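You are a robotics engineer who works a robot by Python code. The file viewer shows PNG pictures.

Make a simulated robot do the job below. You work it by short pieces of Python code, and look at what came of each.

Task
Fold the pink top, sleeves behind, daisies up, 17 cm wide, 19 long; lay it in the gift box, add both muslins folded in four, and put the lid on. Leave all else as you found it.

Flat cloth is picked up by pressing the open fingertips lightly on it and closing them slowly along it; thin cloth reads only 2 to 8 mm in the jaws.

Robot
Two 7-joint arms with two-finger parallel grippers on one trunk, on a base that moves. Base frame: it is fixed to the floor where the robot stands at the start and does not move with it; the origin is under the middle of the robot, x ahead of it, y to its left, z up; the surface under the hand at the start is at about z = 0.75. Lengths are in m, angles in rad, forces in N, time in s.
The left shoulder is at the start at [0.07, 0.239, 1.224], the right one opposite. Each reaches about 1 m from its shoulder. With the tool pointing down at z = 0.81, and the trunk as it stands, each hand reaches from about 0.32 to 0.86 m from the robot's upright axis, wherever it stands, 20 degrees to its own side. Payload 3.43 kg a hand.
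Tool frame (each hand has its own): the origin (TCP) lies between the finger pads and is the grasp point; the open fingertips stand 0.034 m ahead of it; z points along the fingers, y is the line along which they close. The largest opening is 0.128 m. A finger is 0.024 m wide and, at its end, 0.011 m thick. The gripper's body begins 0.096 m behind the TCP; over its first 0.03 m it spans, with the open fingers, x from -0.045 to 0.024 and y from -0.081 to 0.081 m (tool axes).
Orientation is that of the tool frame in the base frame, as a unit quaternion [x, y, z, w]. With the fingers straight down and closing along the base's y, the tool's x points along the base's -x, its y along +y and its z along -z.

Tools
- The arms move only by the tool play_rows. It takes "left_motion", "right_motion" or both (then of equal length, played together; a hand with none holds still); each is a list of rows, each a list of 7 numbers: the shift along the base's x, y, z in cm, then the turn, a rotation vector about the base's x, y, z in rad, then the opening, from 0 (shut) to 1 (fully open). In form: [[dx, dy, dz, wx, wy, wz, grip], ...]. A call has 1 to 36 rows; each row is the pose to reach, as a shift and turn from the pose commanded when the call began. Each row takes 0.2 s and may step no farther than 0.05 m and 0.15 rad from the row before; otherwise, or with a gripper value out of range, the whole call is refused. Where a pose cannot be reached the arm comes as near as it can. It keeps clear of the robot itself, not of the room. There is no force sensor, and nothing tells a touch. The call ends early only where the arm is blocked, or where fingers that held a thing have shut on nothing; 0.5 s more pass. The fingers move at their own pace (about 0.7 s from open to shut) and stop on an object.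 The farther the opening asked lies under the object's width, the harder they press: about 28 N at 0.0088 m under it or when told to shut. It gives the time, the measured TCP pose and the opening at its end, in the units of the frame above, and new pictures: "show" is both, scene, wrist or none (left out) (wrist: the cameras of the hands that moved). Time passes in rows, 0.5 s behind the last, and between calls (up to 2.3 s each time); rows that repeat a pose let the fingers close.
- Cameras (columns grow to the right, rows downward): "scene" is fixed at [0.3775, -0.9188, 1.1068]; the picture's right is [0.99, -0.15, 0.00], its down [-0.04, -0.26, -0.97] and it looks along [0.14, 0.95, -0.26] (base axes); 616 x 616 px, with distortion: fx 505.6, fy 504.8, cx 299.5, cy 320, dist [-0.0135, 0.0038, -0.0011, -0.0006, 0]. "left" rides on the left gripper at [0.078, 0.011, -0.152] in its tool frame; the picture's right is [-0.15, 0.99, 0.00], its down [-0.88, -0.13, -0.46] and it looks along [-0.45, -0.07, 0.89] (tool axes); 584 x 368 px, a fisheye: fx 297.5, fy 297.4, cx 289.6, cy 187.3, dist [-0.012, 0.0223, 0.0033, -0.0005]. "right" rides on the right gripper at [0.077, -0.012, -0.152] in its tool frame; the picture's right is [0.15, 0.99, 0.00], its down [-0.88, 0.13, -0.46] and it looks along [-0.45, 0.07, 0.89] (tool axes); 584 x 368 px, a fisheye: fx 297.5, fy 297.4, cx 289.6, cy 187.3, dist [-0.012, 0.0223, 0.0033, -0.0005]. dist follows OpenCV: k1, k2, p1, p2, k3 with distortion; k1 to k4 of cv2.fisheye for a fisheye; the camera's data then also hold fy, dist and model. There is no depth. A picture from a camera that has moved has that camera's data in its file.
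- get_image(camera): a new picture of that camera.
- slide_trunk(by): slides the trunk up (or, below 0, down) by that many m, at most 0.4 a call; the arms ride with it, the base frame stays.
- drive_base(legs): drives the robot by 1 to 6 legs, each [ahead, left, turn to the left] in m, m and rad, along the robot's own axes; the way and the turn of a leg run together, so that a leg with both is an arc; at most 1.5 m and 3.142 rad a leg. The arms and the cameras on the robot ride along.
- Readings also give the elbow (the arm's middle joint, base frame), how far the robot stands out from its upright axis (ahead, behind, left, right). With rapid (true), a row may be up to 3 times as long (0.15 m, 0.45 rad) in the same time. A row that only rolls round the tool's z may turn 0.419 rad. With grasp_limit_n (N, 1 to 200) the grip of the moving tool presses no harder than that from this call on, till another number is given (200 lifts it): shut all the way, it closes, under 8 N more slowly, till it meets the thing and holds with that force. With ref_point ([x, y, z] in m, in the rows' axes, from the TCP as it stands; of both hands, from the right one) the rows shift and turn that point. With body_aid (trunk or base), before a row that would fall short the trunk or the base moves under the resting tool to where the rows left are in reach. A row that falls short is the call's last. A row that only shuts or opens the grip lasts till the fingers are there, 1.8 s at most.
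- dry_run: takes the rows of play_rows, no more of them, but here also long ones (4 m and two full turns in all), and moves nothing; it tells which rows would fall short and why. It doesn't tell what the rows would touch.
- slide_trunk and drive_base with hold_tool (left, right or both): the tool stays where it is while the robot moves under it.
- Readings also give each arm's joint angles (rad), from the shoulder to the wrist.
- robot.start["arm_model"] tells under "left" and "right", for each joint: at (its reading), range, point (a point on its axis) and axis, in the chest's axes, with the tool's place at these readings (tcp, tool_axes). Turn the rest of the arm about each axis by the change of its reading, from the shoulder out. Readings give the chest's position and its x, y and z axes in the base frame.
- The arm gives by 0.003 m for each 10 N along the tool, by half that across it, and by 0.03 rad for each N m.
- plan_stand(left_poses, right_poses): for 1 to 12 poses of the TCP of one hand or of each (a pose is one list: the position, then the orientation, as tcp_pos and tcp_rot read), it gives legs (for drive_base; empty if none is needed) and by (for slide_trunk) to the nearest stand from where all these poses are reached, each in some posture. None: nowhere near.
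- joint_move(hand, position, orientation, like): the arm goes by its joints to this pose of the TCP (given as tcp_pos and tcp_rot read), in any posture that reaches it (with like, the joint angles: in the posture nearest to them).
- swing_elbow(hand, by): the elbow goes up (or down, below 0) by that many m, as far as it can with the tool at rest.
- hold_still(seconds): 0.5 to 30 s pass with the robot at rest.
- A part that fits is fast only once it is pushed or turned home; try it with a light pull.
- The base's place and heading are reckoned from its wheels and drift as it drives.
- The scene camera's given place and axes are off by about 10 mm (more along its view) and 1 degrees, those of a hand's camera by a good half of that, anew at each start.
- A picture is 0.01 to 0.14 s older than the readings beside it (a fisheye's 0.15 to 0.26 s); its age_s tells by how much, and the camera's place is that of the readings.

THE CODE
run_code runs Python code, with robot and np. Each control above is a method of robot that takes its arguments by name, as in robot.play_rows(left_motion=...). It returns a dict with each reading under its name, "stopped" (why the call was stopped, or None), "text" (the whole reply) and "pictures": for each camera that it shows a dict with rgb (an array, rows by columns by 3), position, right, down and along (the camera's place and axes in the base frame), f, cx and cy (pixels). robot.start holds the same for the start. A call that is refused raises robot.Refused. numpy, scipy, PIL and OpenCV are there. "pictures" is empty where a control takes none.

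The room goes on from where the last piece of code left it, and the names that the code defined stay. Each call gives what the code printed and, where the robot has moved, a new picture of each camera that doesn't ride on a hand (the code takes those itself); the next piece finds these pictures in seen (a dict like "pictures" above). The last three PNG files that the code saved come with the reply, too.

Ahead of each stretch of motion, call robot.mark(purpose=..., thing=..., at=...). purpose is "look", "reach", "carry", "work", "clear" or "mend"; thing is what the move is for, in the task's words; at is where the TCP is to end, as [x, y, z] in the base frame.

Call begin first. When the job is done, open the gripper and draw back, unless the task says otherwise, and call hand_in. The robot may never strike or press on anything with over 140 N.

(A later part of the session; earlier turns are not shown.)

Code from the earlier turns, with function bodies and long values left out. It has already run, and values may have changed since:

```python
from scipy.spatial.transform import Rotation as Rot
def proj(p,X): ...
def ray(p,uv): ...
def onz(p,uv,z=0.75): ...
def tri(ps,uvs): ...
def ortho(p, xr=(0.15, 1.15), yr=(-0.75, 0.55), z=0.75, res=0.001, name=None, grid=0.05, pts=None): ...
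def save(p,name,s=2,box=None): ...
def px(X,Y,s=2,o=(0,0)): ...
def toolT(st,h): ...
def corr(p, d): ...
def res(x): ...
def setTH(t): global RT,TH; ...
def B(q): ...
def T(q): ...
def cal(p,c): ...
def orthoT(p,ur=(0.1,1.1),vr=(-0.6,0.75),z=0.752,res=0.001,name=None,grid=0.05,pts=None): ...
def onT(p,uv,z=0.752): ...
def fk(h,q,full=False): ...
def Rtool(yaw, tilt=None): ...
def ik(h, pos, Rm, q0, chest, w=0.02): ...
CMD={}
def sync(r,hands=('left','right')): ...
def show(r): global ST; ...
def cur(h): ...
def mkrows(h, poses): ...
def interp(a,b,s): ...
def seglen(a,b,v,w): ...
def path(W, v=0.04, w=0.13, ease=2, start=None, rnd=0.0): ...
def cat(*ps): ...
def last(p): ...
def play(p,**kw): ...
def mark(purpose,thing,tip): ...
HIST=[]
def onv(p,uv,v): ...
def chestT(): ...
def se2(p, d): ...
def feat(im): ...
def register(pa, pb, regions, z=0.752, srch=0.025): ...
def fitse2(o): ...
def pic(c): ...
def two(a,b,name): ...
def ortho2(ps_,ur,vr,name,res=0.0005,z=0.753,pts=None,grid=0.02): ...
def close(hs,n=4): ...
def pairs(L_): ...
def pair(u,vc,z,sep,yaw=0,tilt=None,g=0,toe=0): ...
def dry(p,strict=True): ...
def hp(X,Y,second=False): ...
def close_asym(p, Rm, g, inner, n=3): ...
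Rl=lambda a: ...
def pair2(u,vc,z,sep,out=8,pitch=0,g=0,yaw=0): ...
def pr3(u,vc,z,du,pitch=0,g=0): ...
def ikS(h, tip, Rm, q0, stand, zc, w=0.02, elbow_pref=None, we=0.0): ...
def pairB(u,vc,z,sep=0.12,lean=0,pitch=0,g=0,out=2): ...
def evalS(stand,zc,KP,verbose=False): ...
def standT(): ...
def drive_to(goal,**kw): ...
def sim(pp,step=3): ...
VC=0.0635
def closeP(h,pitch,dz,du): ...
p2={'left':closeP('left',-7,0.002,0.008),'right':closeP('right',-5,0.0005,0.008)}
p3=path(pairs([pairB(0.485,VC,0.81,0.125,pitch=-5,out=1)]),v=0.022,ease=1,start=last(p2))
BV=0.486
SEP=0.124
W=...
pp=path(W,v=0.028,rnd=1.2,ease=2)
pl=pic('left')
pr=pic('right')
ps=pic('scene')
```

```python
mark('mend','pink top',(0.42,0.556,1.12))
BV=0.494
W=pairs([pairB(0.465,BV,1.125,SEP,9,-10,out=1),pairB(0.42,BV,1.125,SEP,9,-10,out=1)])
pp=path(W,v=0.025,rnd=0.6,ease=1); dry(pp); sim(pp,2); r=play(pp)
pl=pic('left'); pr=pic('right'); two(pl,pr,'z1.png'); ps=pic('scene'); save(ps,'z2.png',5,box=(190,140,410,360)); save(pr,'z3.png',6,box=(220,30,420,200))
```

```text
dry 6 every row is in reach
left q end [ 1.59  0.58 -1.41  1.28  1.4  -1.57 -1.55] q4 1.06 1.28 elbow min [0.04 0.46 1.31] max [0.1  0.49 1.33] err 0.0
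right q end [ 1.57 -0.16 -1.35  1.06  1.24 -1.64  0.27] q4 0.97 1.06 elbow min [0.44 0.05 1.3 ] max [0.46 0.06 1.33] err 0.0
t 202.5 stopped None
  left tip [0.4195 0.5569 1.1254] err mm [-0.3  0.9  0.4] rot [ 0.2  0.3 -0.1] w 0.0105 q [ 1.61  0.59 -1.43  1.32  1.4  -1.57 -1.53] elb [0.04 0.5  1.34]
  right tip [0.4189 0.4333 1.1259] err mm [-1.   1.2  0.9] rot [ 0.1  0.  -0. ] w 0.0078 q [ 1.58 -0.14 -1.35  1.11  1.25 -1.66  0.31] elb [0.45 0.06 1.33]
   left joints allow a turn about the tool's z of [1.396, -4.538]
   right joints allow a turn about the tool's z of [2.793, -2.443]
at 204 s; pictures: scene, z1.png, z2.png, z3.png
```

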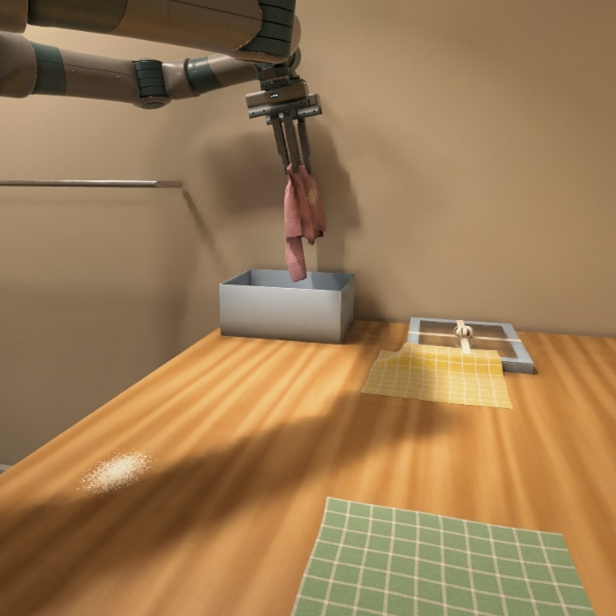

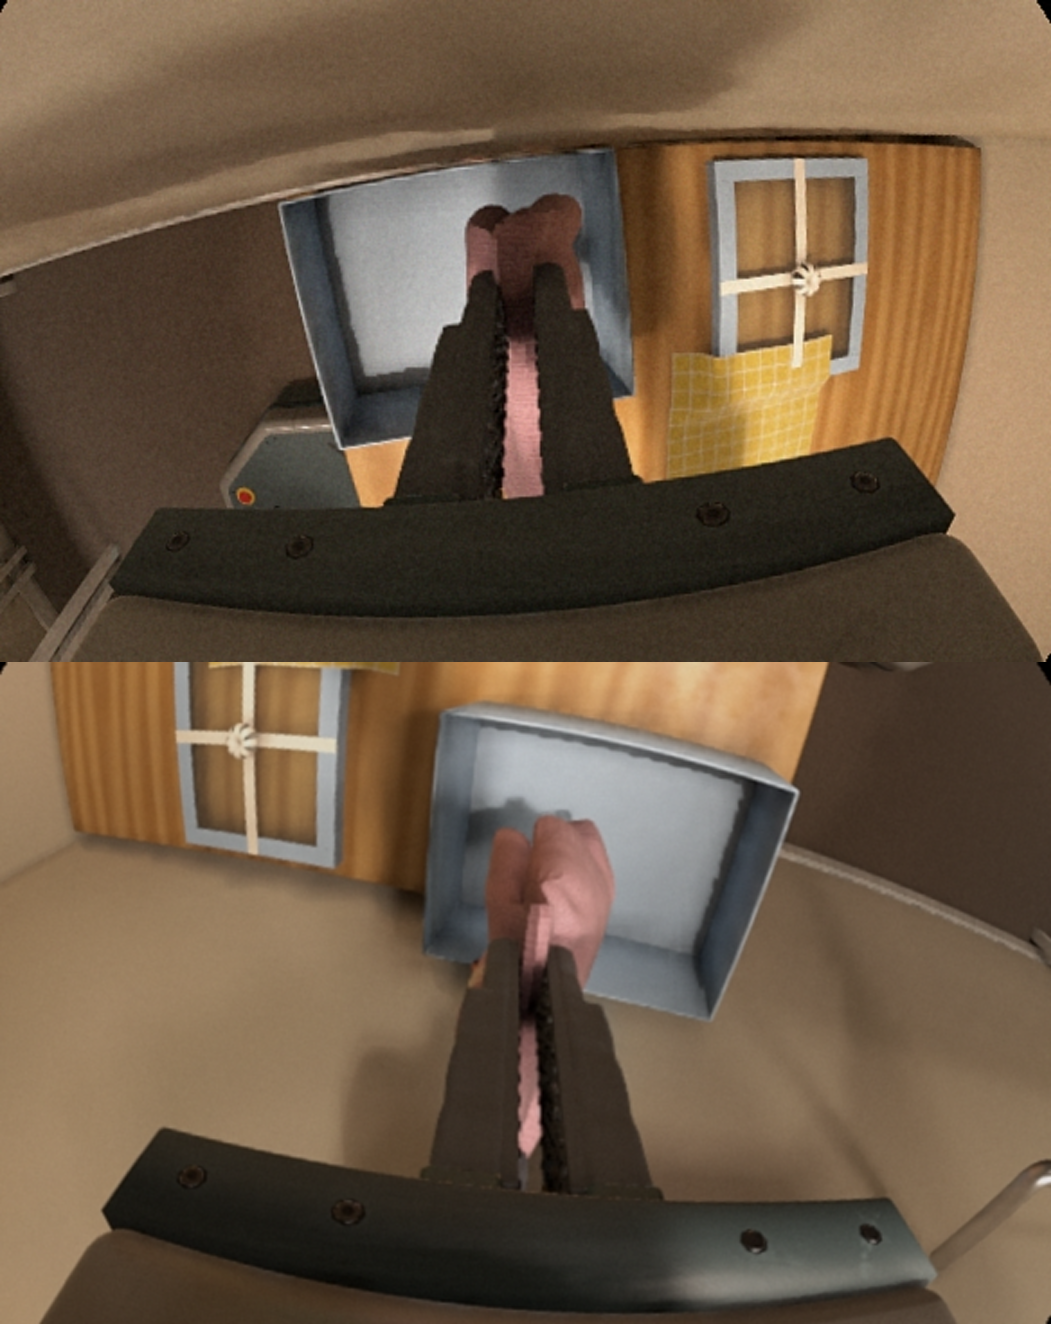

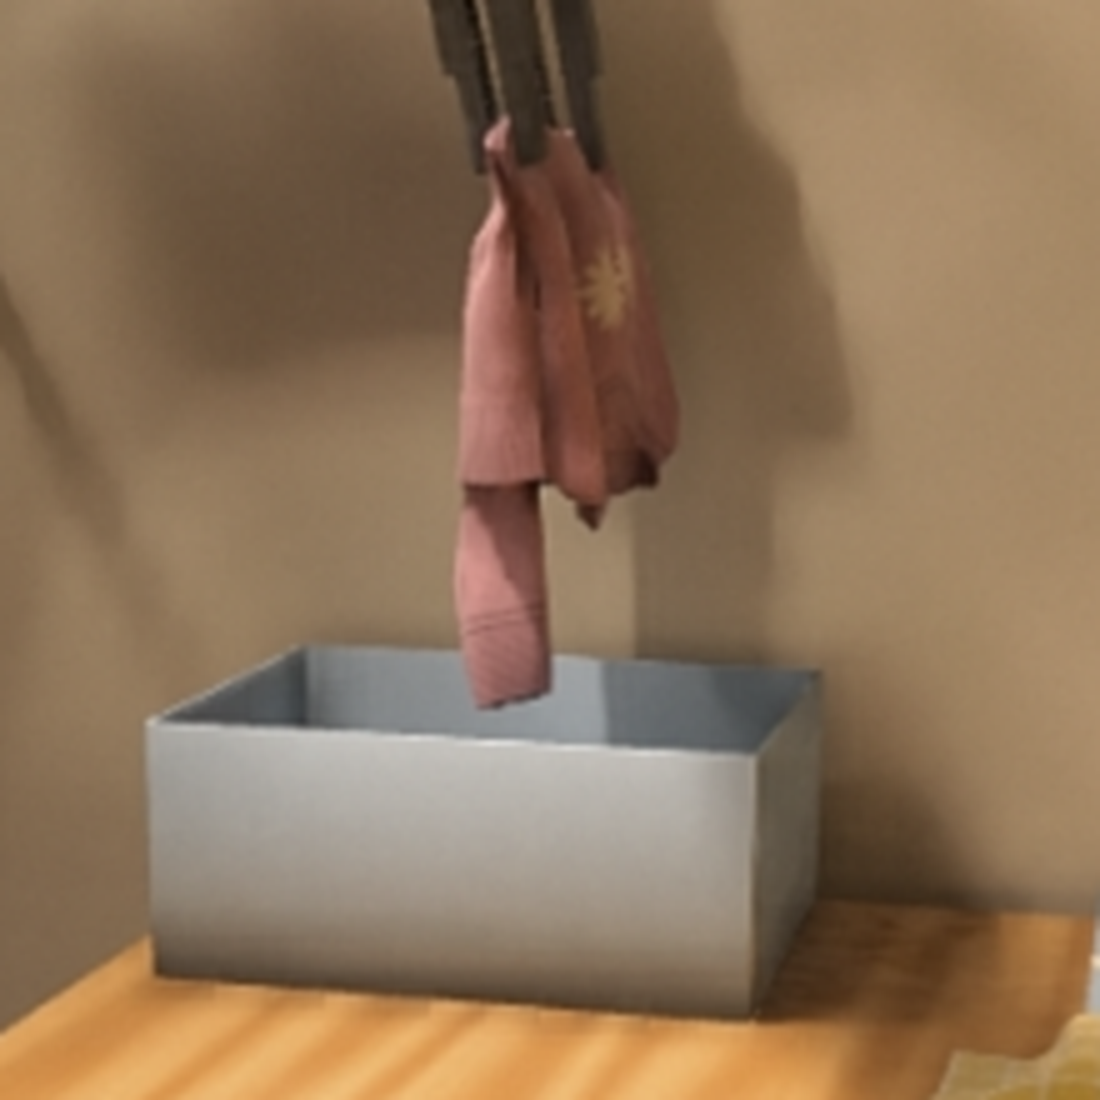

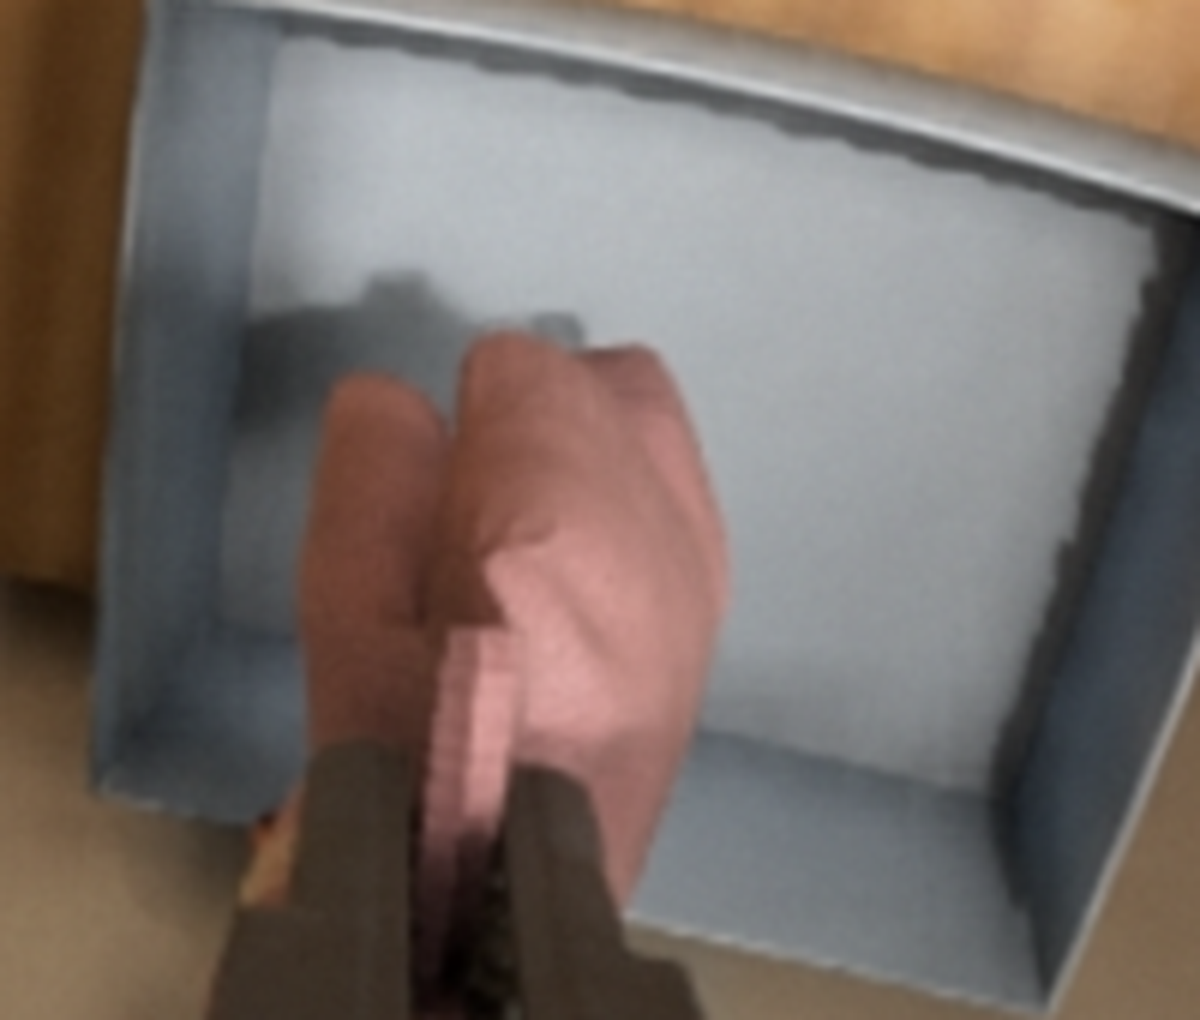

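```python
X,e=tri([ps,pr],[(160,184),hp(1035,1170,True)]); print('rail corner',T(X).round(3),e)
print('cuff?',onT(pr,(326.7,88),0.88).round(3),onv(ps,px(510,705,5,(190,140)),0.44).round(3),'hem',onv(ps,px(500,485,5,(190,140)),0.41).round(3),'collar',onv(ps,px(595,528,5,(190,140)),0.45).round(3),onv(ps,px(678,430,5,(190,140)),0.57).round(3))
print('wall foot',onT(pr,hp(800,860,True),0.0).round(3),onT(pr,hp(1000,935,True),0.0).round(3))
W1=pairs([pairB(0.408,BV+0.012,1.04,SEP,10,-8,out=1),pairB(0.42,BV+0.010,1.005,SEP,10,-6,out=1),pairB(0.476,BV-0.008,0.928,SEP,8,-4,out=1)])
p1=path(W1,v=0.02,rnd=0.6,ease=1)
W2=pairs([pairB(0.455,BV-0.004,0.89,SEP,8,-6,out=1),pairB(0.39,BV,0.823,SEP,8,-6,out=1),pairB(0.345,BV,0.785,SEP,8,-3,out=1)])
p2=path(W2,v=0.02,rnd=0.6,ease=1,start=last(p1))
dry(cat(p1,p2)); sim(p1,2); sim(cat(p1,p2),2)
```

```text
rail corner [0.051 0.51  1.097] [0.0008, 0.0008]
cuff? [[0.414 0.446 0.88 ]] [0.416 0.44  0.877] hem [0.418 0.41  0.984] collar [0.454 0.45  0.961] [0.471 0.57  0.998]
wall foot [[-0.111  0.662  0.   ]] [[-0.838  0.655  0.   ]]
dry 24 every row is in reach
left q end [ 1.37  0.32 -1.51  0.84  1.32 -1.36 -1.7 ] q4 0.84 1.29 elbow min [0.04 0.43 1.24] max [0.13 0.49 1.33] err 0.0
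right q end [ 1.31 -0.13 -1.43  0.83  1.19 -1.37  0.06] q4 0.83 1.06 elbow min [0.44 0.04 1.22] max [0.45 0.06 1.32] err 0.0
left q end [ 1.16  0.58 -1.57  1.16  1.21 -1.18 -1.58] q4 0.84 1.29 elbow min [0.02 0.43 1.17] max [0.13 0.49 1.33] err 0.0
right q end [ 1.1  -0.29 -1.57  0.75  1.07 -1.2   0.22] q4 0.75 1.06 elbow min [0.36 0.04 1.14] max [0.45 0.06 1.32] err 0.0002
at 207 s; pictures: scene
```

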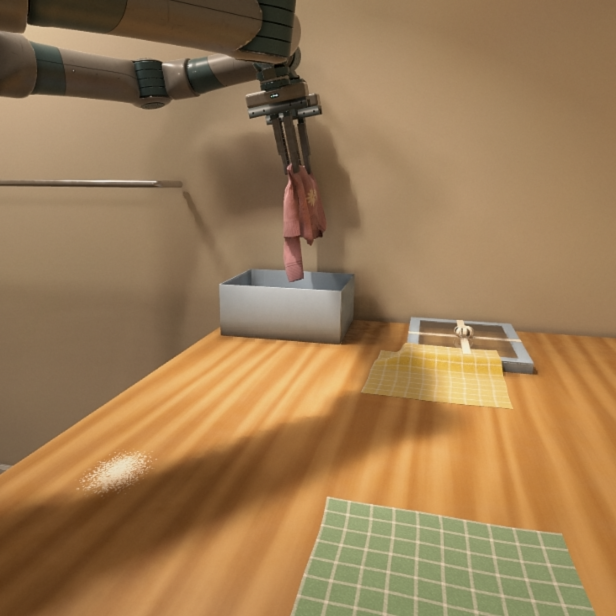

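```python
keep=dict(CMD)
r=robot.swing_elbow(hand='left',by=0.09); show(r)
mark('carry','pink top',(0.345,0.556,0.77))
sync(r,['left'])
p1=path(W1,v=0.02,rnd=0.6,ease=1); p2=path(W2,v=0.02,rnd=0.6,ease=1,start=last(p1))
dry(cat(p1,p2)); sim(cat(p1,p2),2)
r=play(p1)
pl=pic('left'); pr=pic('right'); two(pl,pr,'z1.png'); ps=pic('scene'); save(ps,'z2.png',5,box=(190,140,410,360))
```

```text
t 208.3 stopped None
  left tip [0.419 0.557 1.125] err mm [-1.   0.9 -0.1] rot [ 0.1 -0.   0. ] w 0.0105 q [ 1.91  0.56 -1.99  1.32  1.76 -1.25 -1.53] elb [0.03 0.48 1.43]
  right tip [0.4187 0.4331 1.126 ] err mm [-1.3  1.1  1. ] rot [-0.1  0.  -0. ] w 0.0078 q [ 1.58 -0.14 -1.35  1.11  1.25 -1.66  0.31] elb [0.45 0.06 1.33]
dry 24 every row is in reach
left q end [ 1.42  0.52 -2.14  1.16  1.57 -0.89 -1.52] q4 0.85 1.29 elbow min [0.04 0.43 1.25] max [0.15 0.48 1.42] err 0.0
right q end [ 1.1  -0.29 -1.57  0.75  1.07 -1.2   0.22] q4 0.75 1.06 elbow min [0.36 0.04 1.14] max [0.45 0.06 1.32] err 0.0002
time: 210.8
left_tcp_pos: [0.5932, 0.3626, 1.0515]
left_tcp_rot: [0.82, 0.561, 0.115, 0.002]
left_gripper_width: 0.0105
left_joint angles: [1.782, 0.527, -2.072, 1.314, 1.644, -1.124, -1.463]
left_elbow: [0.234, 0.425, 1.384]
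right_tcp_pos: [0.5455, 0.2497, 1.0517]
right_tcp_rot: [-0.56, 0.821, 0.004, 0.111]
right_gripper_width: 0.0078
right_joint angles: [1.417, -0.143, -1.395, 1.066, 1.169, -1.518, 0.281]
right_elbow: [0.437, -0.116, 1.26]
left joints allow a turn about the tool's z of: [1.396, -4.538]
right joints allow a turn about the tool's z of: [2.793, -2.443]
trunk travel left (down, up): [-0.798, 0.142]
robot x, y, heading: [-0.0724, -0.1177, 0.29]
stands out: [0.82, 0.3, 0.52, 0.3]
chest position: [-0.0652, -0.1135, 1.318]
chest axes: [[0.9566, 0.2914, -0.0046], [-0.2914, 0.9566, -0.0019], [0.0039, 0.0032, 1.0]]
stopped in row 9 (left hand): the arm was blocked; the commanded pose is now the measured one
t 210.8 stopped stopped in row 9 (left hand): the arm was blocked; the commanded pose is now the measured one
  left tip [0.4156 0.567  1.0184] err mm [-62.4  16.7  89.8] rot [ 3.8 -3.6  0.7] w 0.0105 q [ 1.78  0.53 -2.07  1.31  1.64 -1.12 -1.46] elb [0.06 0.48 1.38]
  right tip [0.4139 0.4444 1.0185] err mm [-63.7  19.3  90.2] rot [ 1.8 -2.8  0.4] w 0.0078 q [ 1.42 -0.14 -1.4   1.07  1.17 -1.52  0.28] elb [0.45 0.06 1.26]
   left joints allow a turn about the tool's z of [1.396, -4.538]
   right joints allow a turn about the tool's z of [2.793, -2.443]
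   stopped in row 9 (left hand) the arm was blocked; the commanded pose is now the measured one
Traceback (most recent call last):
  File "code63", line 8, in <module>
    r=play(p1)
  File "code8", line 61, in play
    print(r['text']); show(r); sync(r,list(p)); raise RuntimeError('stopped')
                                                ^^^^^^^^^^^^^^^^^^^^^^^^^^^^^
RuntimeError: stopped
at 211 s; pictures: scene
```

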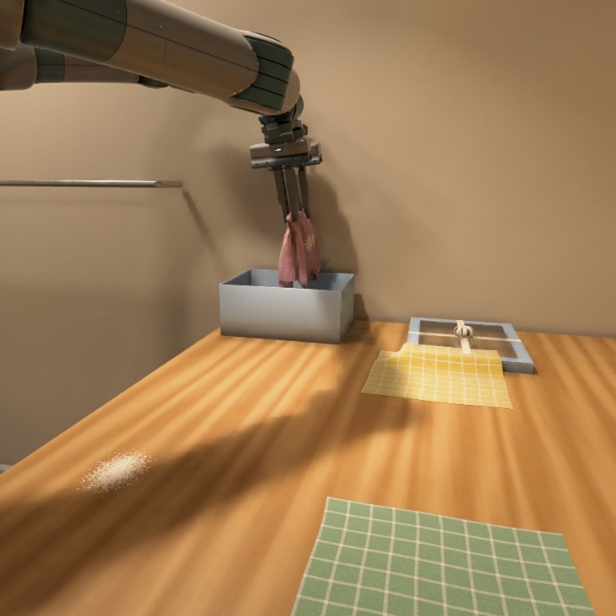

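```python
pl=pic('left'); pr=pic('right'); two(pl,pr,'z1.png'); ps=pic('scene'); save(ps,'z2.png',5,box=(190,90,410,350))
for h in ['left','right']:
    p,Rm,g=cur(h); print(h,p.round(3),'lean',np.degrees(np.arcsin(Rm[1,2])).round(1),'pitch',-np.degrees(np.arcsin(Rm[0,2])).round(1),'cam edge v',(p+Rm@[0.10,0,-0.186]).round(3))
for c,p,s in HIST[::3][-8:]: print(s['time'],s['chest position'],s['chest axes'][2],s['chest axes'][0])
```

```text
left [0.416 0.567 1.018] lean 10.9 pitch -7.4 cam edge v [0.389 0.63  1.218]
right [0.414 0.444 1.019] lean 10.9 pitch -6.6 cam edge v [0.395 0.311 1.181]
172.2 [-0.0954, 0.0415, 1.3176] [0.0049, -0.0015, 1.0] [0.9146, -0.4042, -0.005]
177.5 [-0.0951, 0.0413, 1.3176] [0.0051, -0.0016, 1.0] [0.9147, -0.4042, -0.0054]
185.8 [-0.0645, -0.118, 1.3183] [0.0045, -0.0002, 1.0] [0.9566, 0.2915, -0.0042]
187.5 [-0.0668, -0.1178, 1.3186] [0.0027, -0.0001, 1.0] [0.9566, 0.2914, -0.0025]
193.0 [-0.0647, -0.1178, 1.3189] [0.0044, 0.0, 1.0] [0.9566, 0.2914, -0.0042]
199.2 [-0.0639, -0.1142, 1.3186] [0.0049, 0.0027, 1.0] [0.9566, 0.2914, -0.0055]
202.5 [-0.0645, -0.1141, 1.3192] [0.0045, 0.0027, 1.0] [0.9566, 0.2912, -0.0051]
210.8 [-0.0652, -0.1135, 1.318] [0.0039, 0.0032, 1.0] [0.9566, 0.2914, -0.0046]
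at 215 s; pictures: z1.png, z2.png
```

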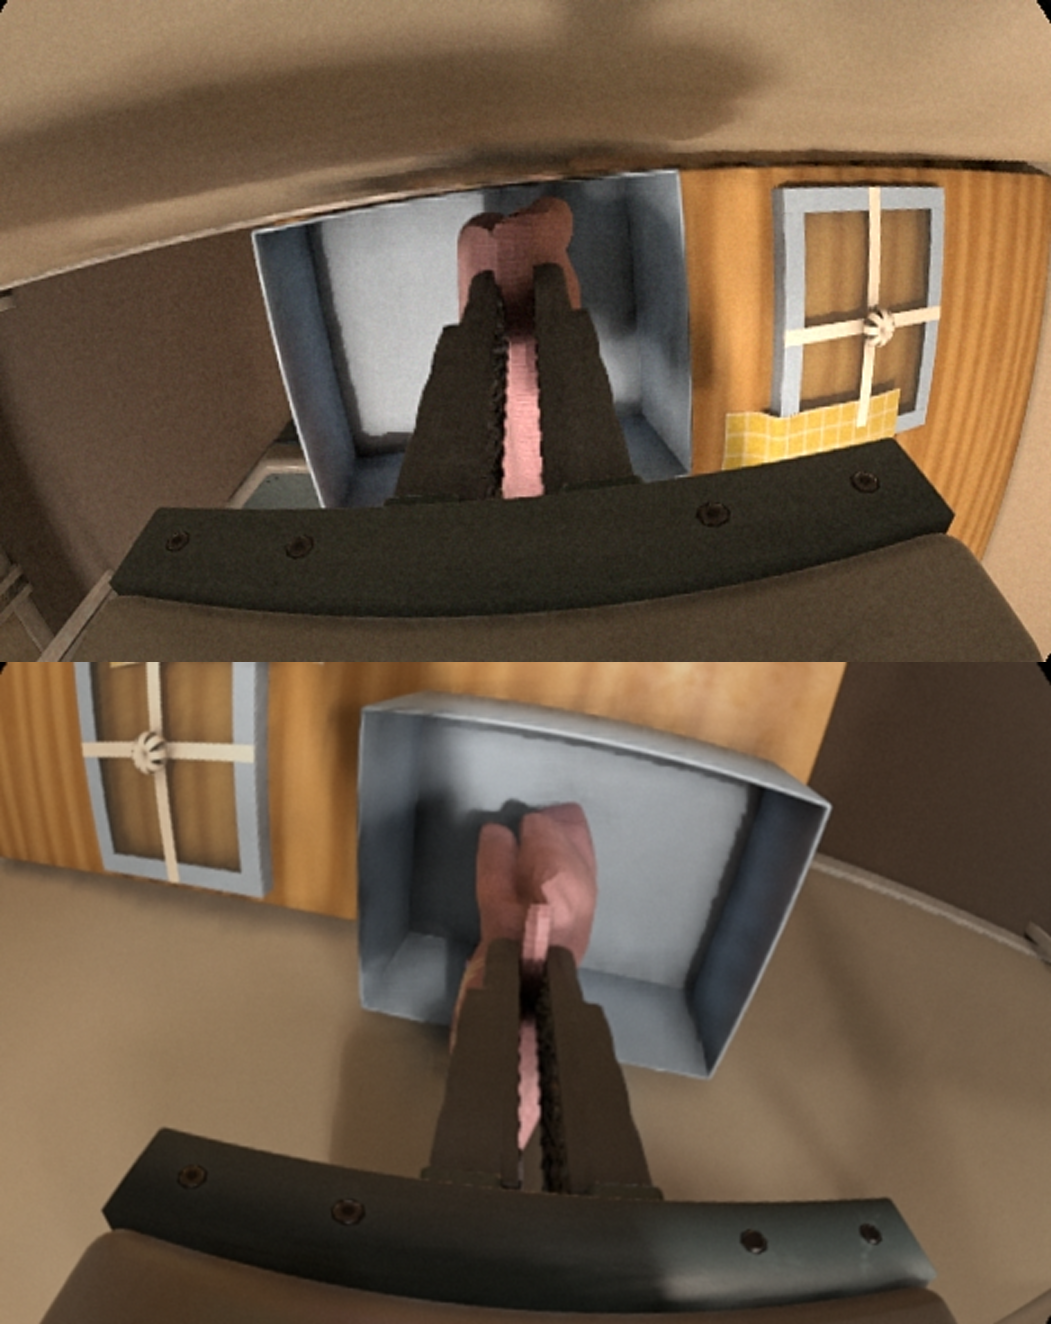

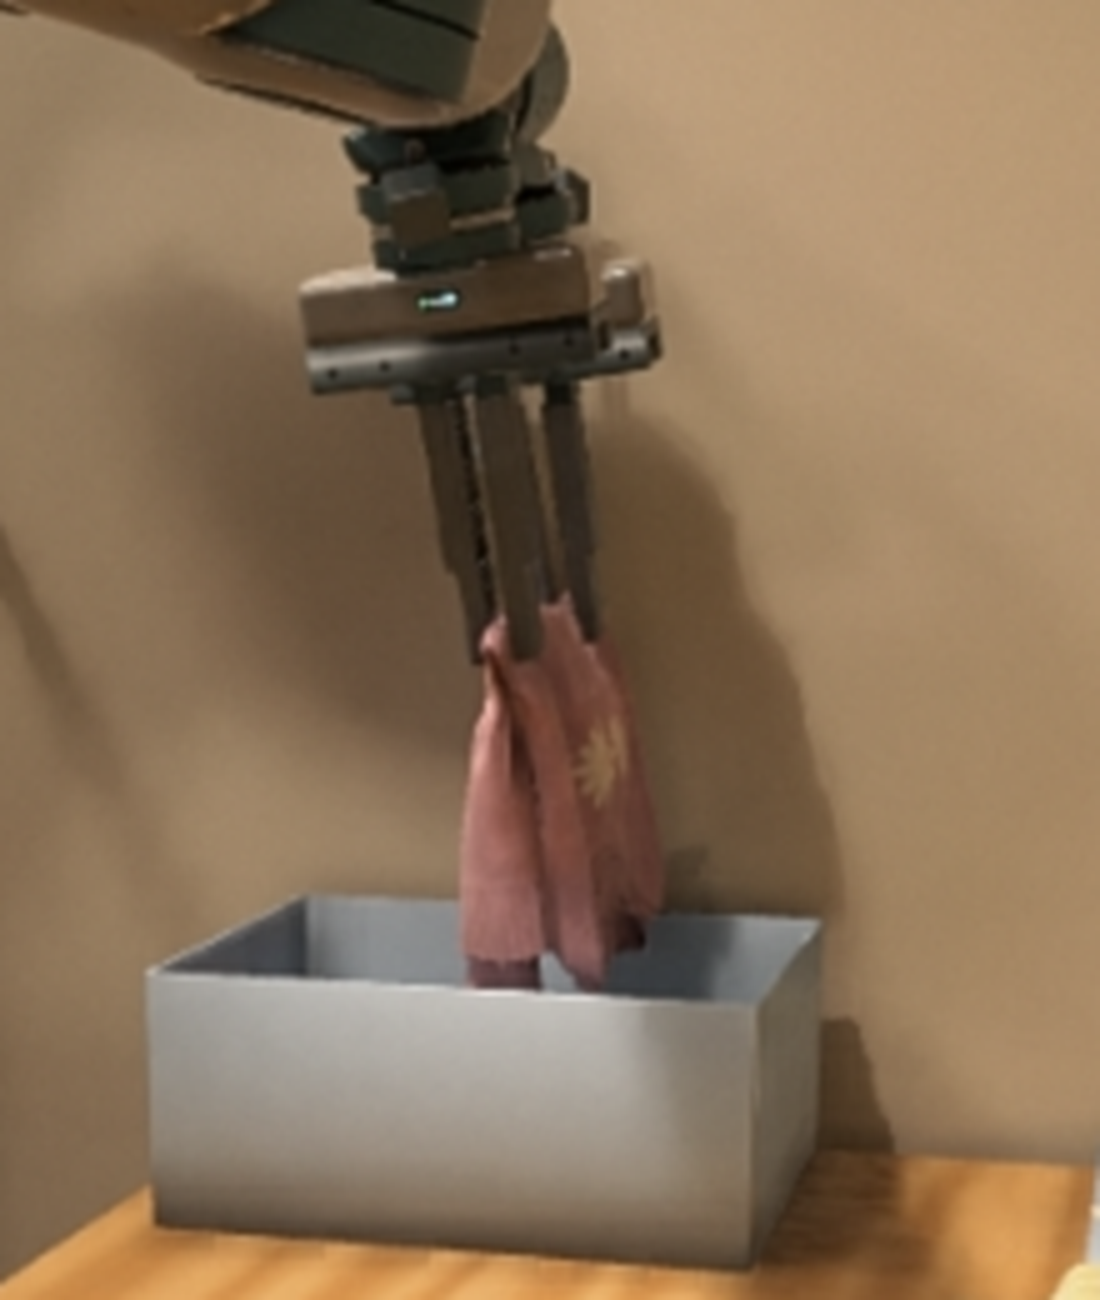

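```python
mark('carry','pink top',(0.345,0.556,0.77))
W1=pairs([pairB(0.418,BV+0.008,1.012,SEP,14.5,-6,out=0.5),pairB(0.44,BV+0.002,0.975,SEP,14.5,-5,out=0.5),pairB(0.476,BV-0.007,0.928,SEP,14.5,-4,out=0.5)])
p1=path(W1,v=0.018,w=0.06,rnd=0.5,ease=1)
W2=pairs([pairB(0.455,BV-0.004,0.89,SEP,14.5,-6,out=0.5),pairB(0.39,BV,0.823,SEP,14.5,-6,out=0.5),pairB(0.345,BV,0.785,SEP,14.5,-3,out=0.5)])
p2=path(W2,v=0.02,rnd=0.6,ease=1,start=last(p1))
print('cam edge',max((p+Rm@[0.10,0,-0.186])[1] for p,Rm,g in cat(p1,p2)['left'][1:]))
dry(cat(p1,p2)); sim(cat(p1,p2),2)
r=play(p1)
pl=pic('left'); pr=pic('right'); two(pl,pr,'z1.png'); save(pr,'z2.png',5,box=(170,0,430,200))
```

```text
cam edge 0.6153519999067958
dry 19 every row is in reach
left q end [ 1.46  0.49 -2.22  1.26  1.39 -0.87 -1.29] q4 0.99 1.28 elbow min [0.06 0.43 1.26] max [0.14 0.48 1.38] err 0.0
right q end [ 1.06 -0.19 -1.53  0.94  0.96 -1.16  0.3 ] q4 0.94 1.11 elbow min [0.39 0.02 1.12] max [0.47 0.05 1.25] err 0.0
t 217.6 stopped None
  left tip [0.4768 0.5483 0.9287] err mm [ 0.5 -0.7  0.7] rot [ 0.1 -0.4 -0. ] w 0.0105 q [ 1.62  0.3  -2.11  1.04  1.62 -1.08 -1.47] elb [0.14 0.44 1.32]
  right tip [0.4765 0.4241 0.9277] err mm [ 0.4 -0.8 -0.3] rot [-0.2 -0.1 -0.2] w 0.0078 q [ 1.29 -0.01 -1.41  1.07  1.12 -1.33  0.18] elb [0.48 0.01 1.2 ]
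   left joints allow a turn about the tool's z of [1.396, -4.538]
   right joints allow a turn about the tool's z of [2.793, -2.443]
at 218 s; pictures: scene, z1.png, z2.png
```

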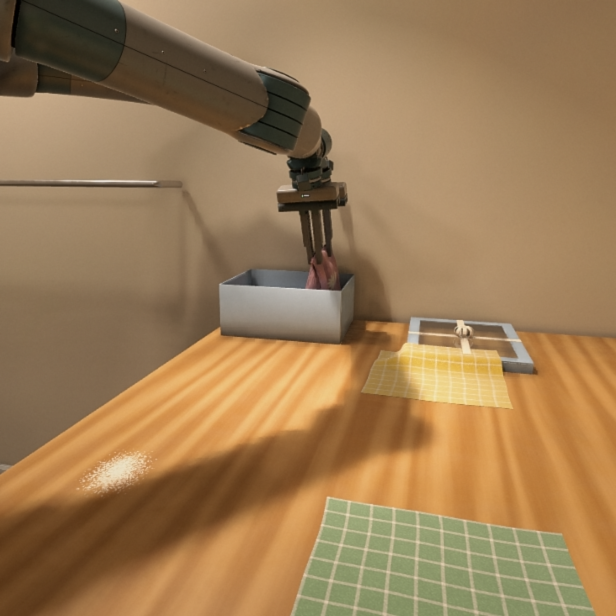

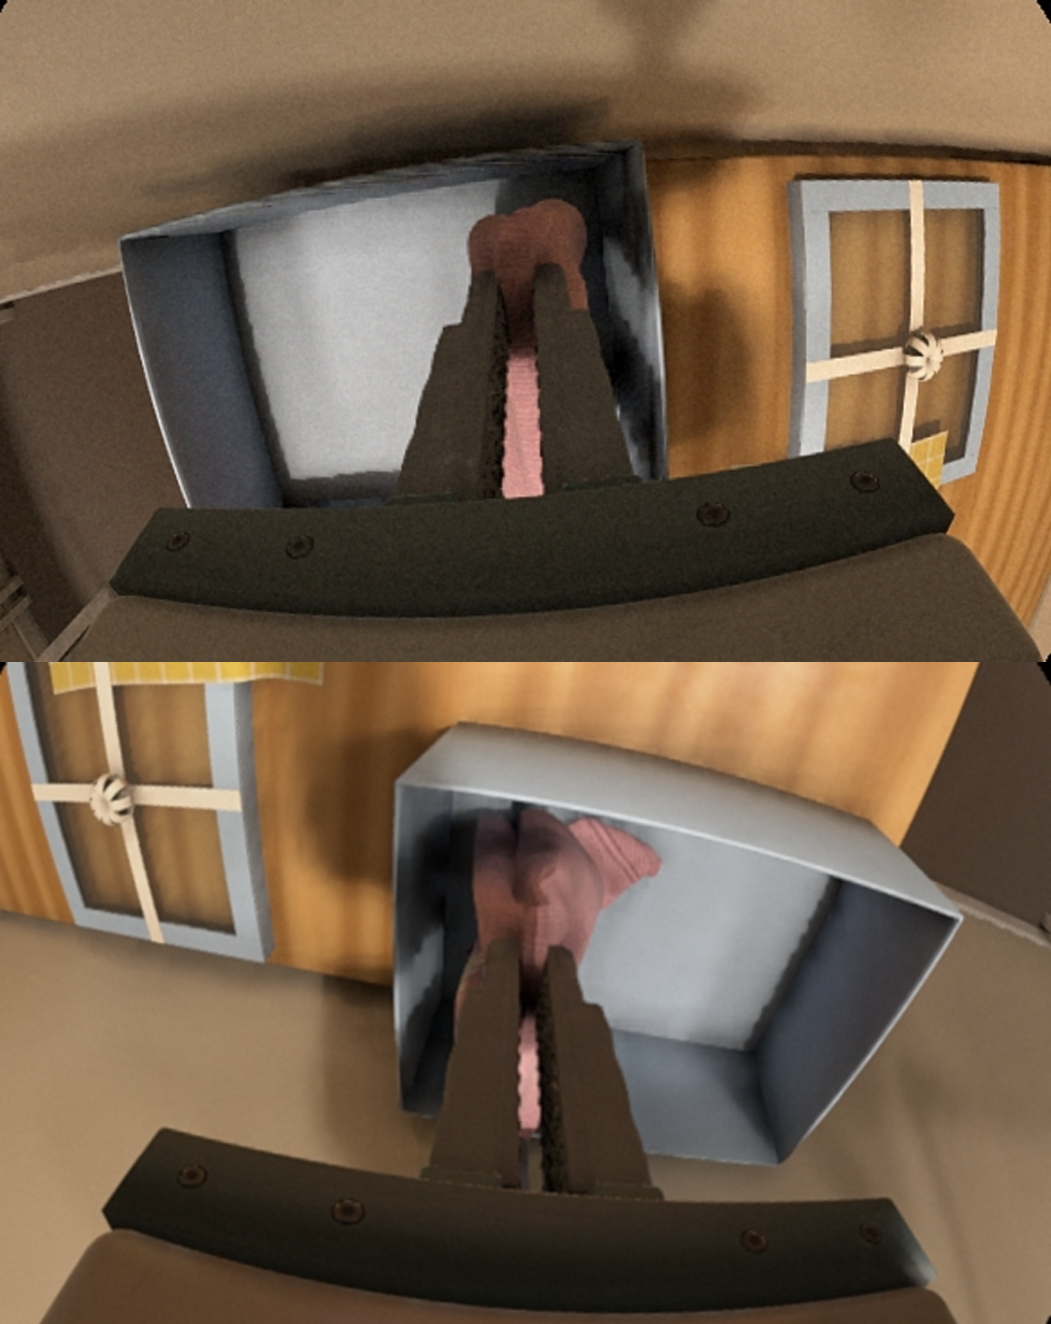

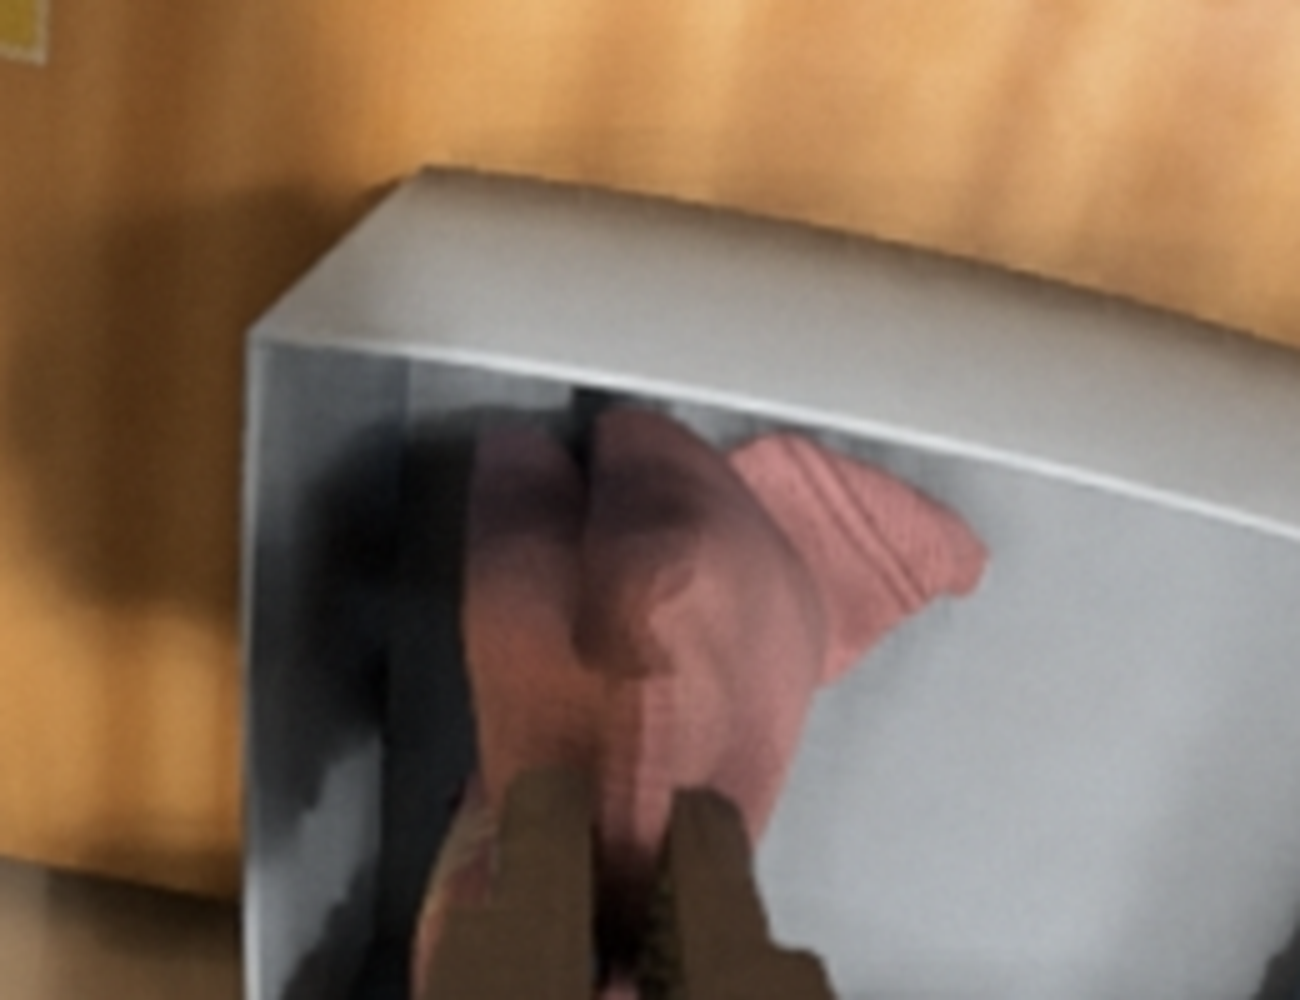

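```python
print(cur('left')[0], cur('right')[0])
print({k:(len(v)) for k,v in p2.items()} if isinstance(p2,dict) else type(p2))
pl=pic('left'); pr=pic('right'); ps=pic('scene')
two(pl,pr,'z1.png')
save(ps,'z2.png',2)
```

```text
[0.476 0.549 0.928] [0.476 0.425 0.928]
{'left': 11, 'right': 11}
at 218 s; pictures: z1.png, z2.png
```

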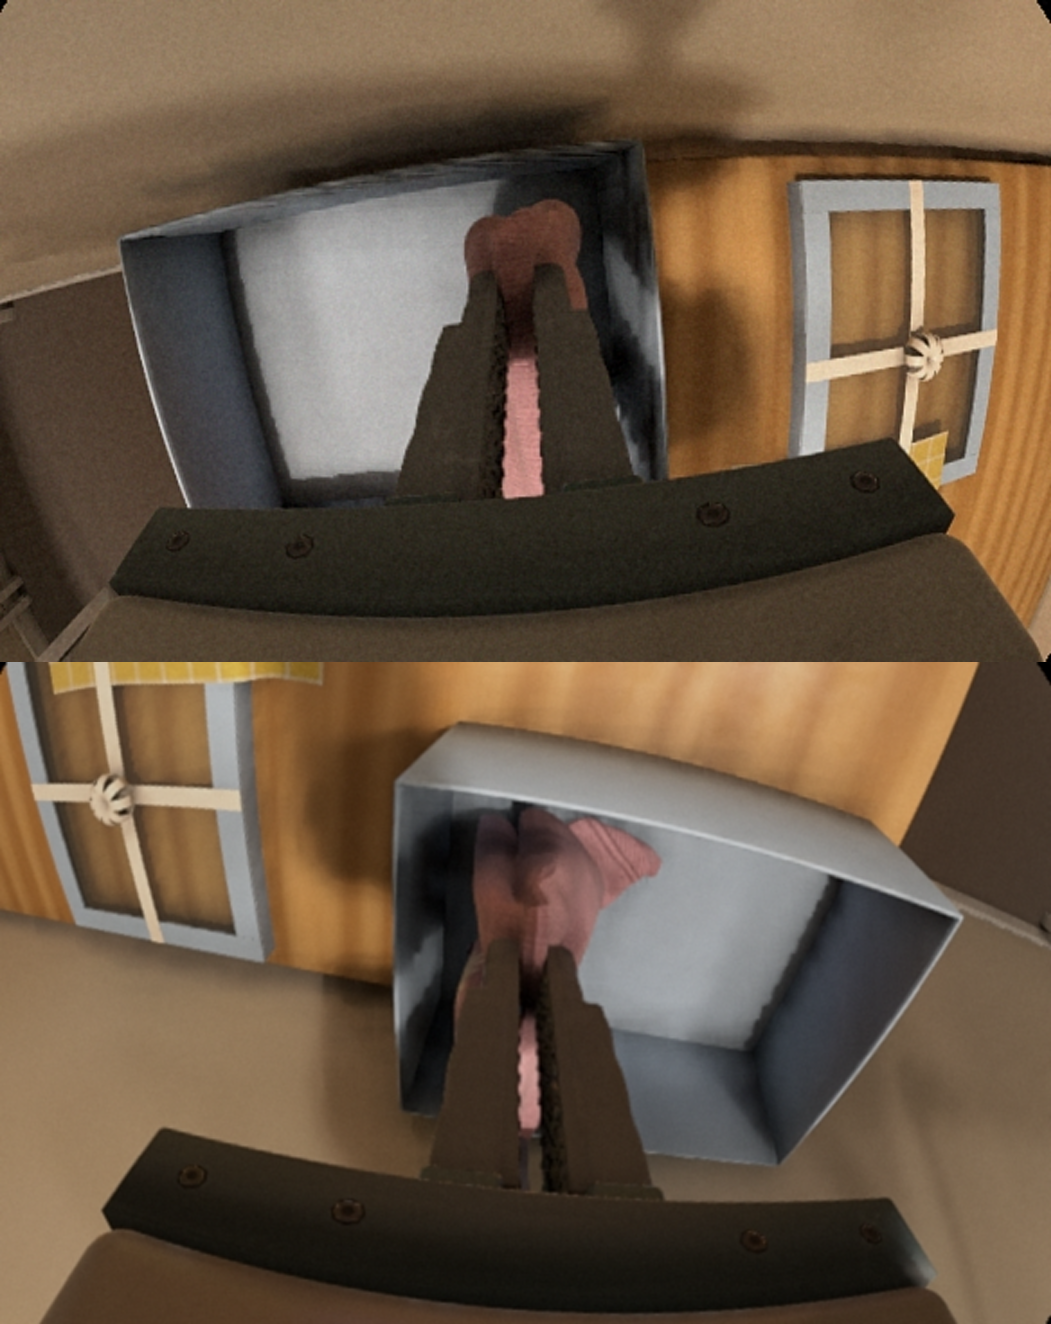

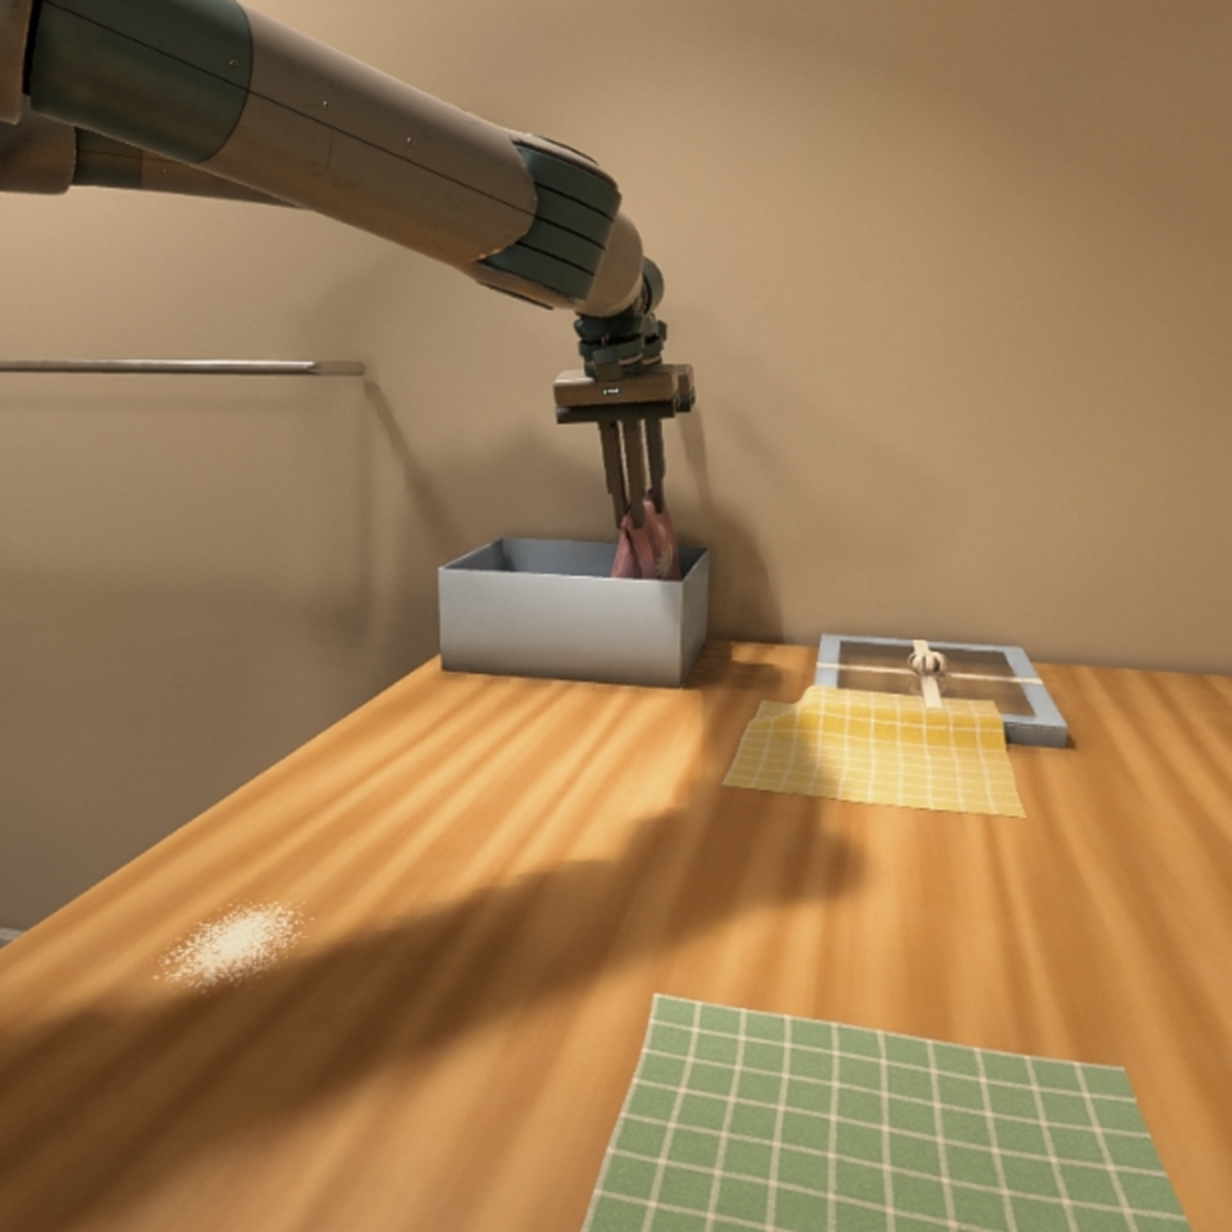

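```python
mark('carry','pink top',(0.345,BV,0.785))
r=play(p2)
pl=pic('left'); pr=pic('right')
two(pl,pr,'z1.png')
HIST.append((pl,pr)) if isinstance(HIST,list) else None
```

```text
t 221.4 stopped None
  left tip [0.3459 0.5559 0.7858] err mm [ 0.8 -0.   0.8] rot [-0.1 -0.1 -0.1] w 0.0105 q [ 1.45  0.52 -2.16  1.3   1.33 -0.92 -1.27] elb [0.06 0.48 1.25]
  right tip [0.3454 0.4308 0.784 ] err mm [ 0.3 -1.3 -1. ] rot [ 0.1 -0.  -0.3] w 0.0078 q [ 1.06 -0.16 -1.52  1.01  0.92 -1.18  0.35] elb [0.4  0.03 1.12]
   left joints allow a turn about the tool's z of [1.745, -4.538]
   right joints allow a turn about the tool's z of [2.793, -2.443]
at 222 s; pictures: scene, z1.png
```

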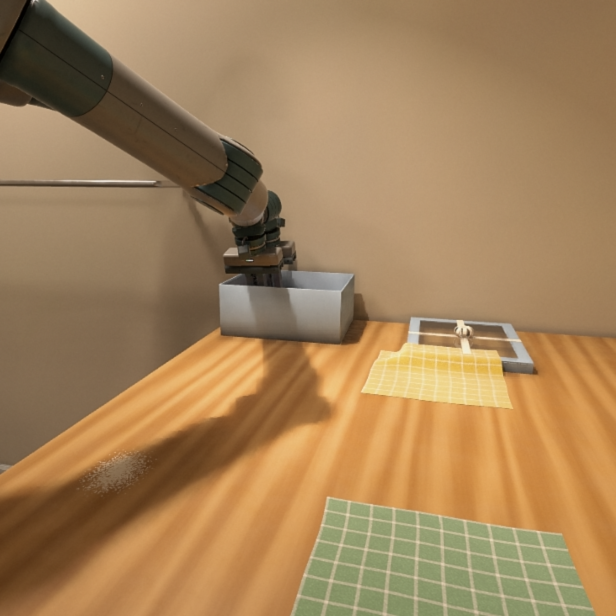

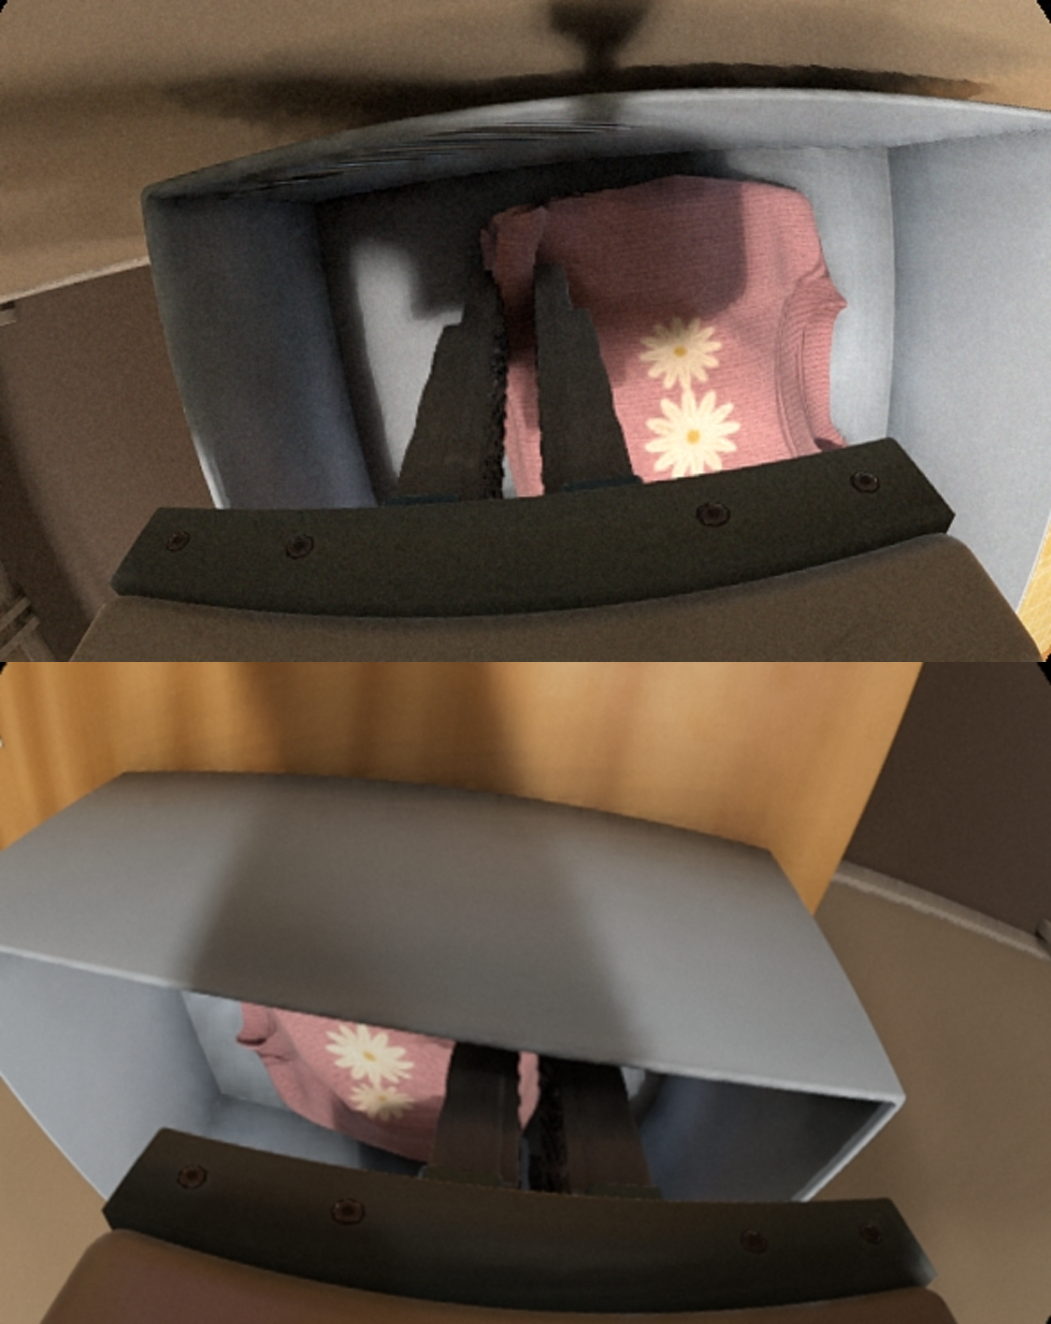

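```python
ortho2([pl,pr],(0.24,0.58),(0.37,0.62),'z1.png',0.0004,0.785)
for X,Y in [(810,195),(845,305),(830,380),(690,175),(490,225),(680,352),(693,437)]:
    print((X,Y),[onT(pl,hp(X,Y,False),z).round(3) for z in (0.77,0.785)])
print('floor corners',[onT(pl,hp(X,Y,False),0.753).round(3) for X,Y in [(890,148),(318,205),(890,430)]])
print('rim',[onT(pl,hp(X,Y,False),0.8735).round(3) for X,Y in [(145,190),(600,90),(900,97),(215,505)]])
print('rim R',[onT(pr,hp(X,Y,True),0.8735).round(3) for X,Y in [(903,1100),(500,1040),(10,948),(810,1195)]])
print('daisy',T(tri(pl,hp(693,437,False),pr,hp(369,1056,True))[0]) if isinstance(tri(pl,hp(693,437,False),pr,hp(369,1056,True)),tuple) else T(tri(pl,hp(693,437,False),pr,hp(369,1056,True))))
```

```text
(810, 195) [array([[0.477, 0.583, 0.77 ]]), array([[0.468, 0.583, 0.785]])]
(845, 305) [array([[0.494, 0.531, 0.77 ]]), array([[0.484, 0.535, 0.785]])]
(830, 380) [array([[0.486, 0.496, 0.77 ]]), array([[0.476, 0.502, 0.785]])]
(690, 175) [array([[0.42 , 0.594, 0.77 ]]), array([[0.415, 0.594, 0.785]])]
(490, 225) [array([[0.337, 0.583, 0.77 ]]), array([[0.337, 0.583, 0.785]])]
(680, 352) [array([[0.409, 0.521, 0.77 ]]), array([[0.405, 0.525, 0.785]])]
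(693, 437) [array([[0.414, 0.48 , 0.77 ]]), array([[0.409, 0.487, 0.785]])]
floor corners [array([[0.542, 0.605, 0.753]]), array([[0.261, 0.605, 0.753]]), array([[0.543, 0.451, 0.753]])]
rim [array([[0.26 , 0.608, 0.874]]), array([[0.368, 0.609, 0.874]]), array([[0.446, 0.607, 0.874]]), array([[0.258, 0.525, 0.874]])]
rim R [array([[0.258, 0.377, 0.874]]), array([[0.351, 0.376, 0.874]]), array([[0.479, 0.377, 0.874]]), array([[0.258, 0.421, 0.874]])]
Traceback (most recent call last):
  File "code68", line 7, in <module>
    print('daisy',T(tri(pl,hp(693,437,False),pr,hp(369,1056,True))[0]) if isinstance(tri(pl,hp(693,437,False),pr,hp(369,1056,True)),tuple) else T(tri(pl,hp(693,437,False),pr,hp(369,1056,True))))
                                                                                     ~~~^^^^^^^^^^^^^^^^^^^^^^^^^^^^^^^^^^^^^^^^^^^
TypeError: tri() takes 2 positional arguments but 4 were given
at 222 s; pictures: z1.png
```

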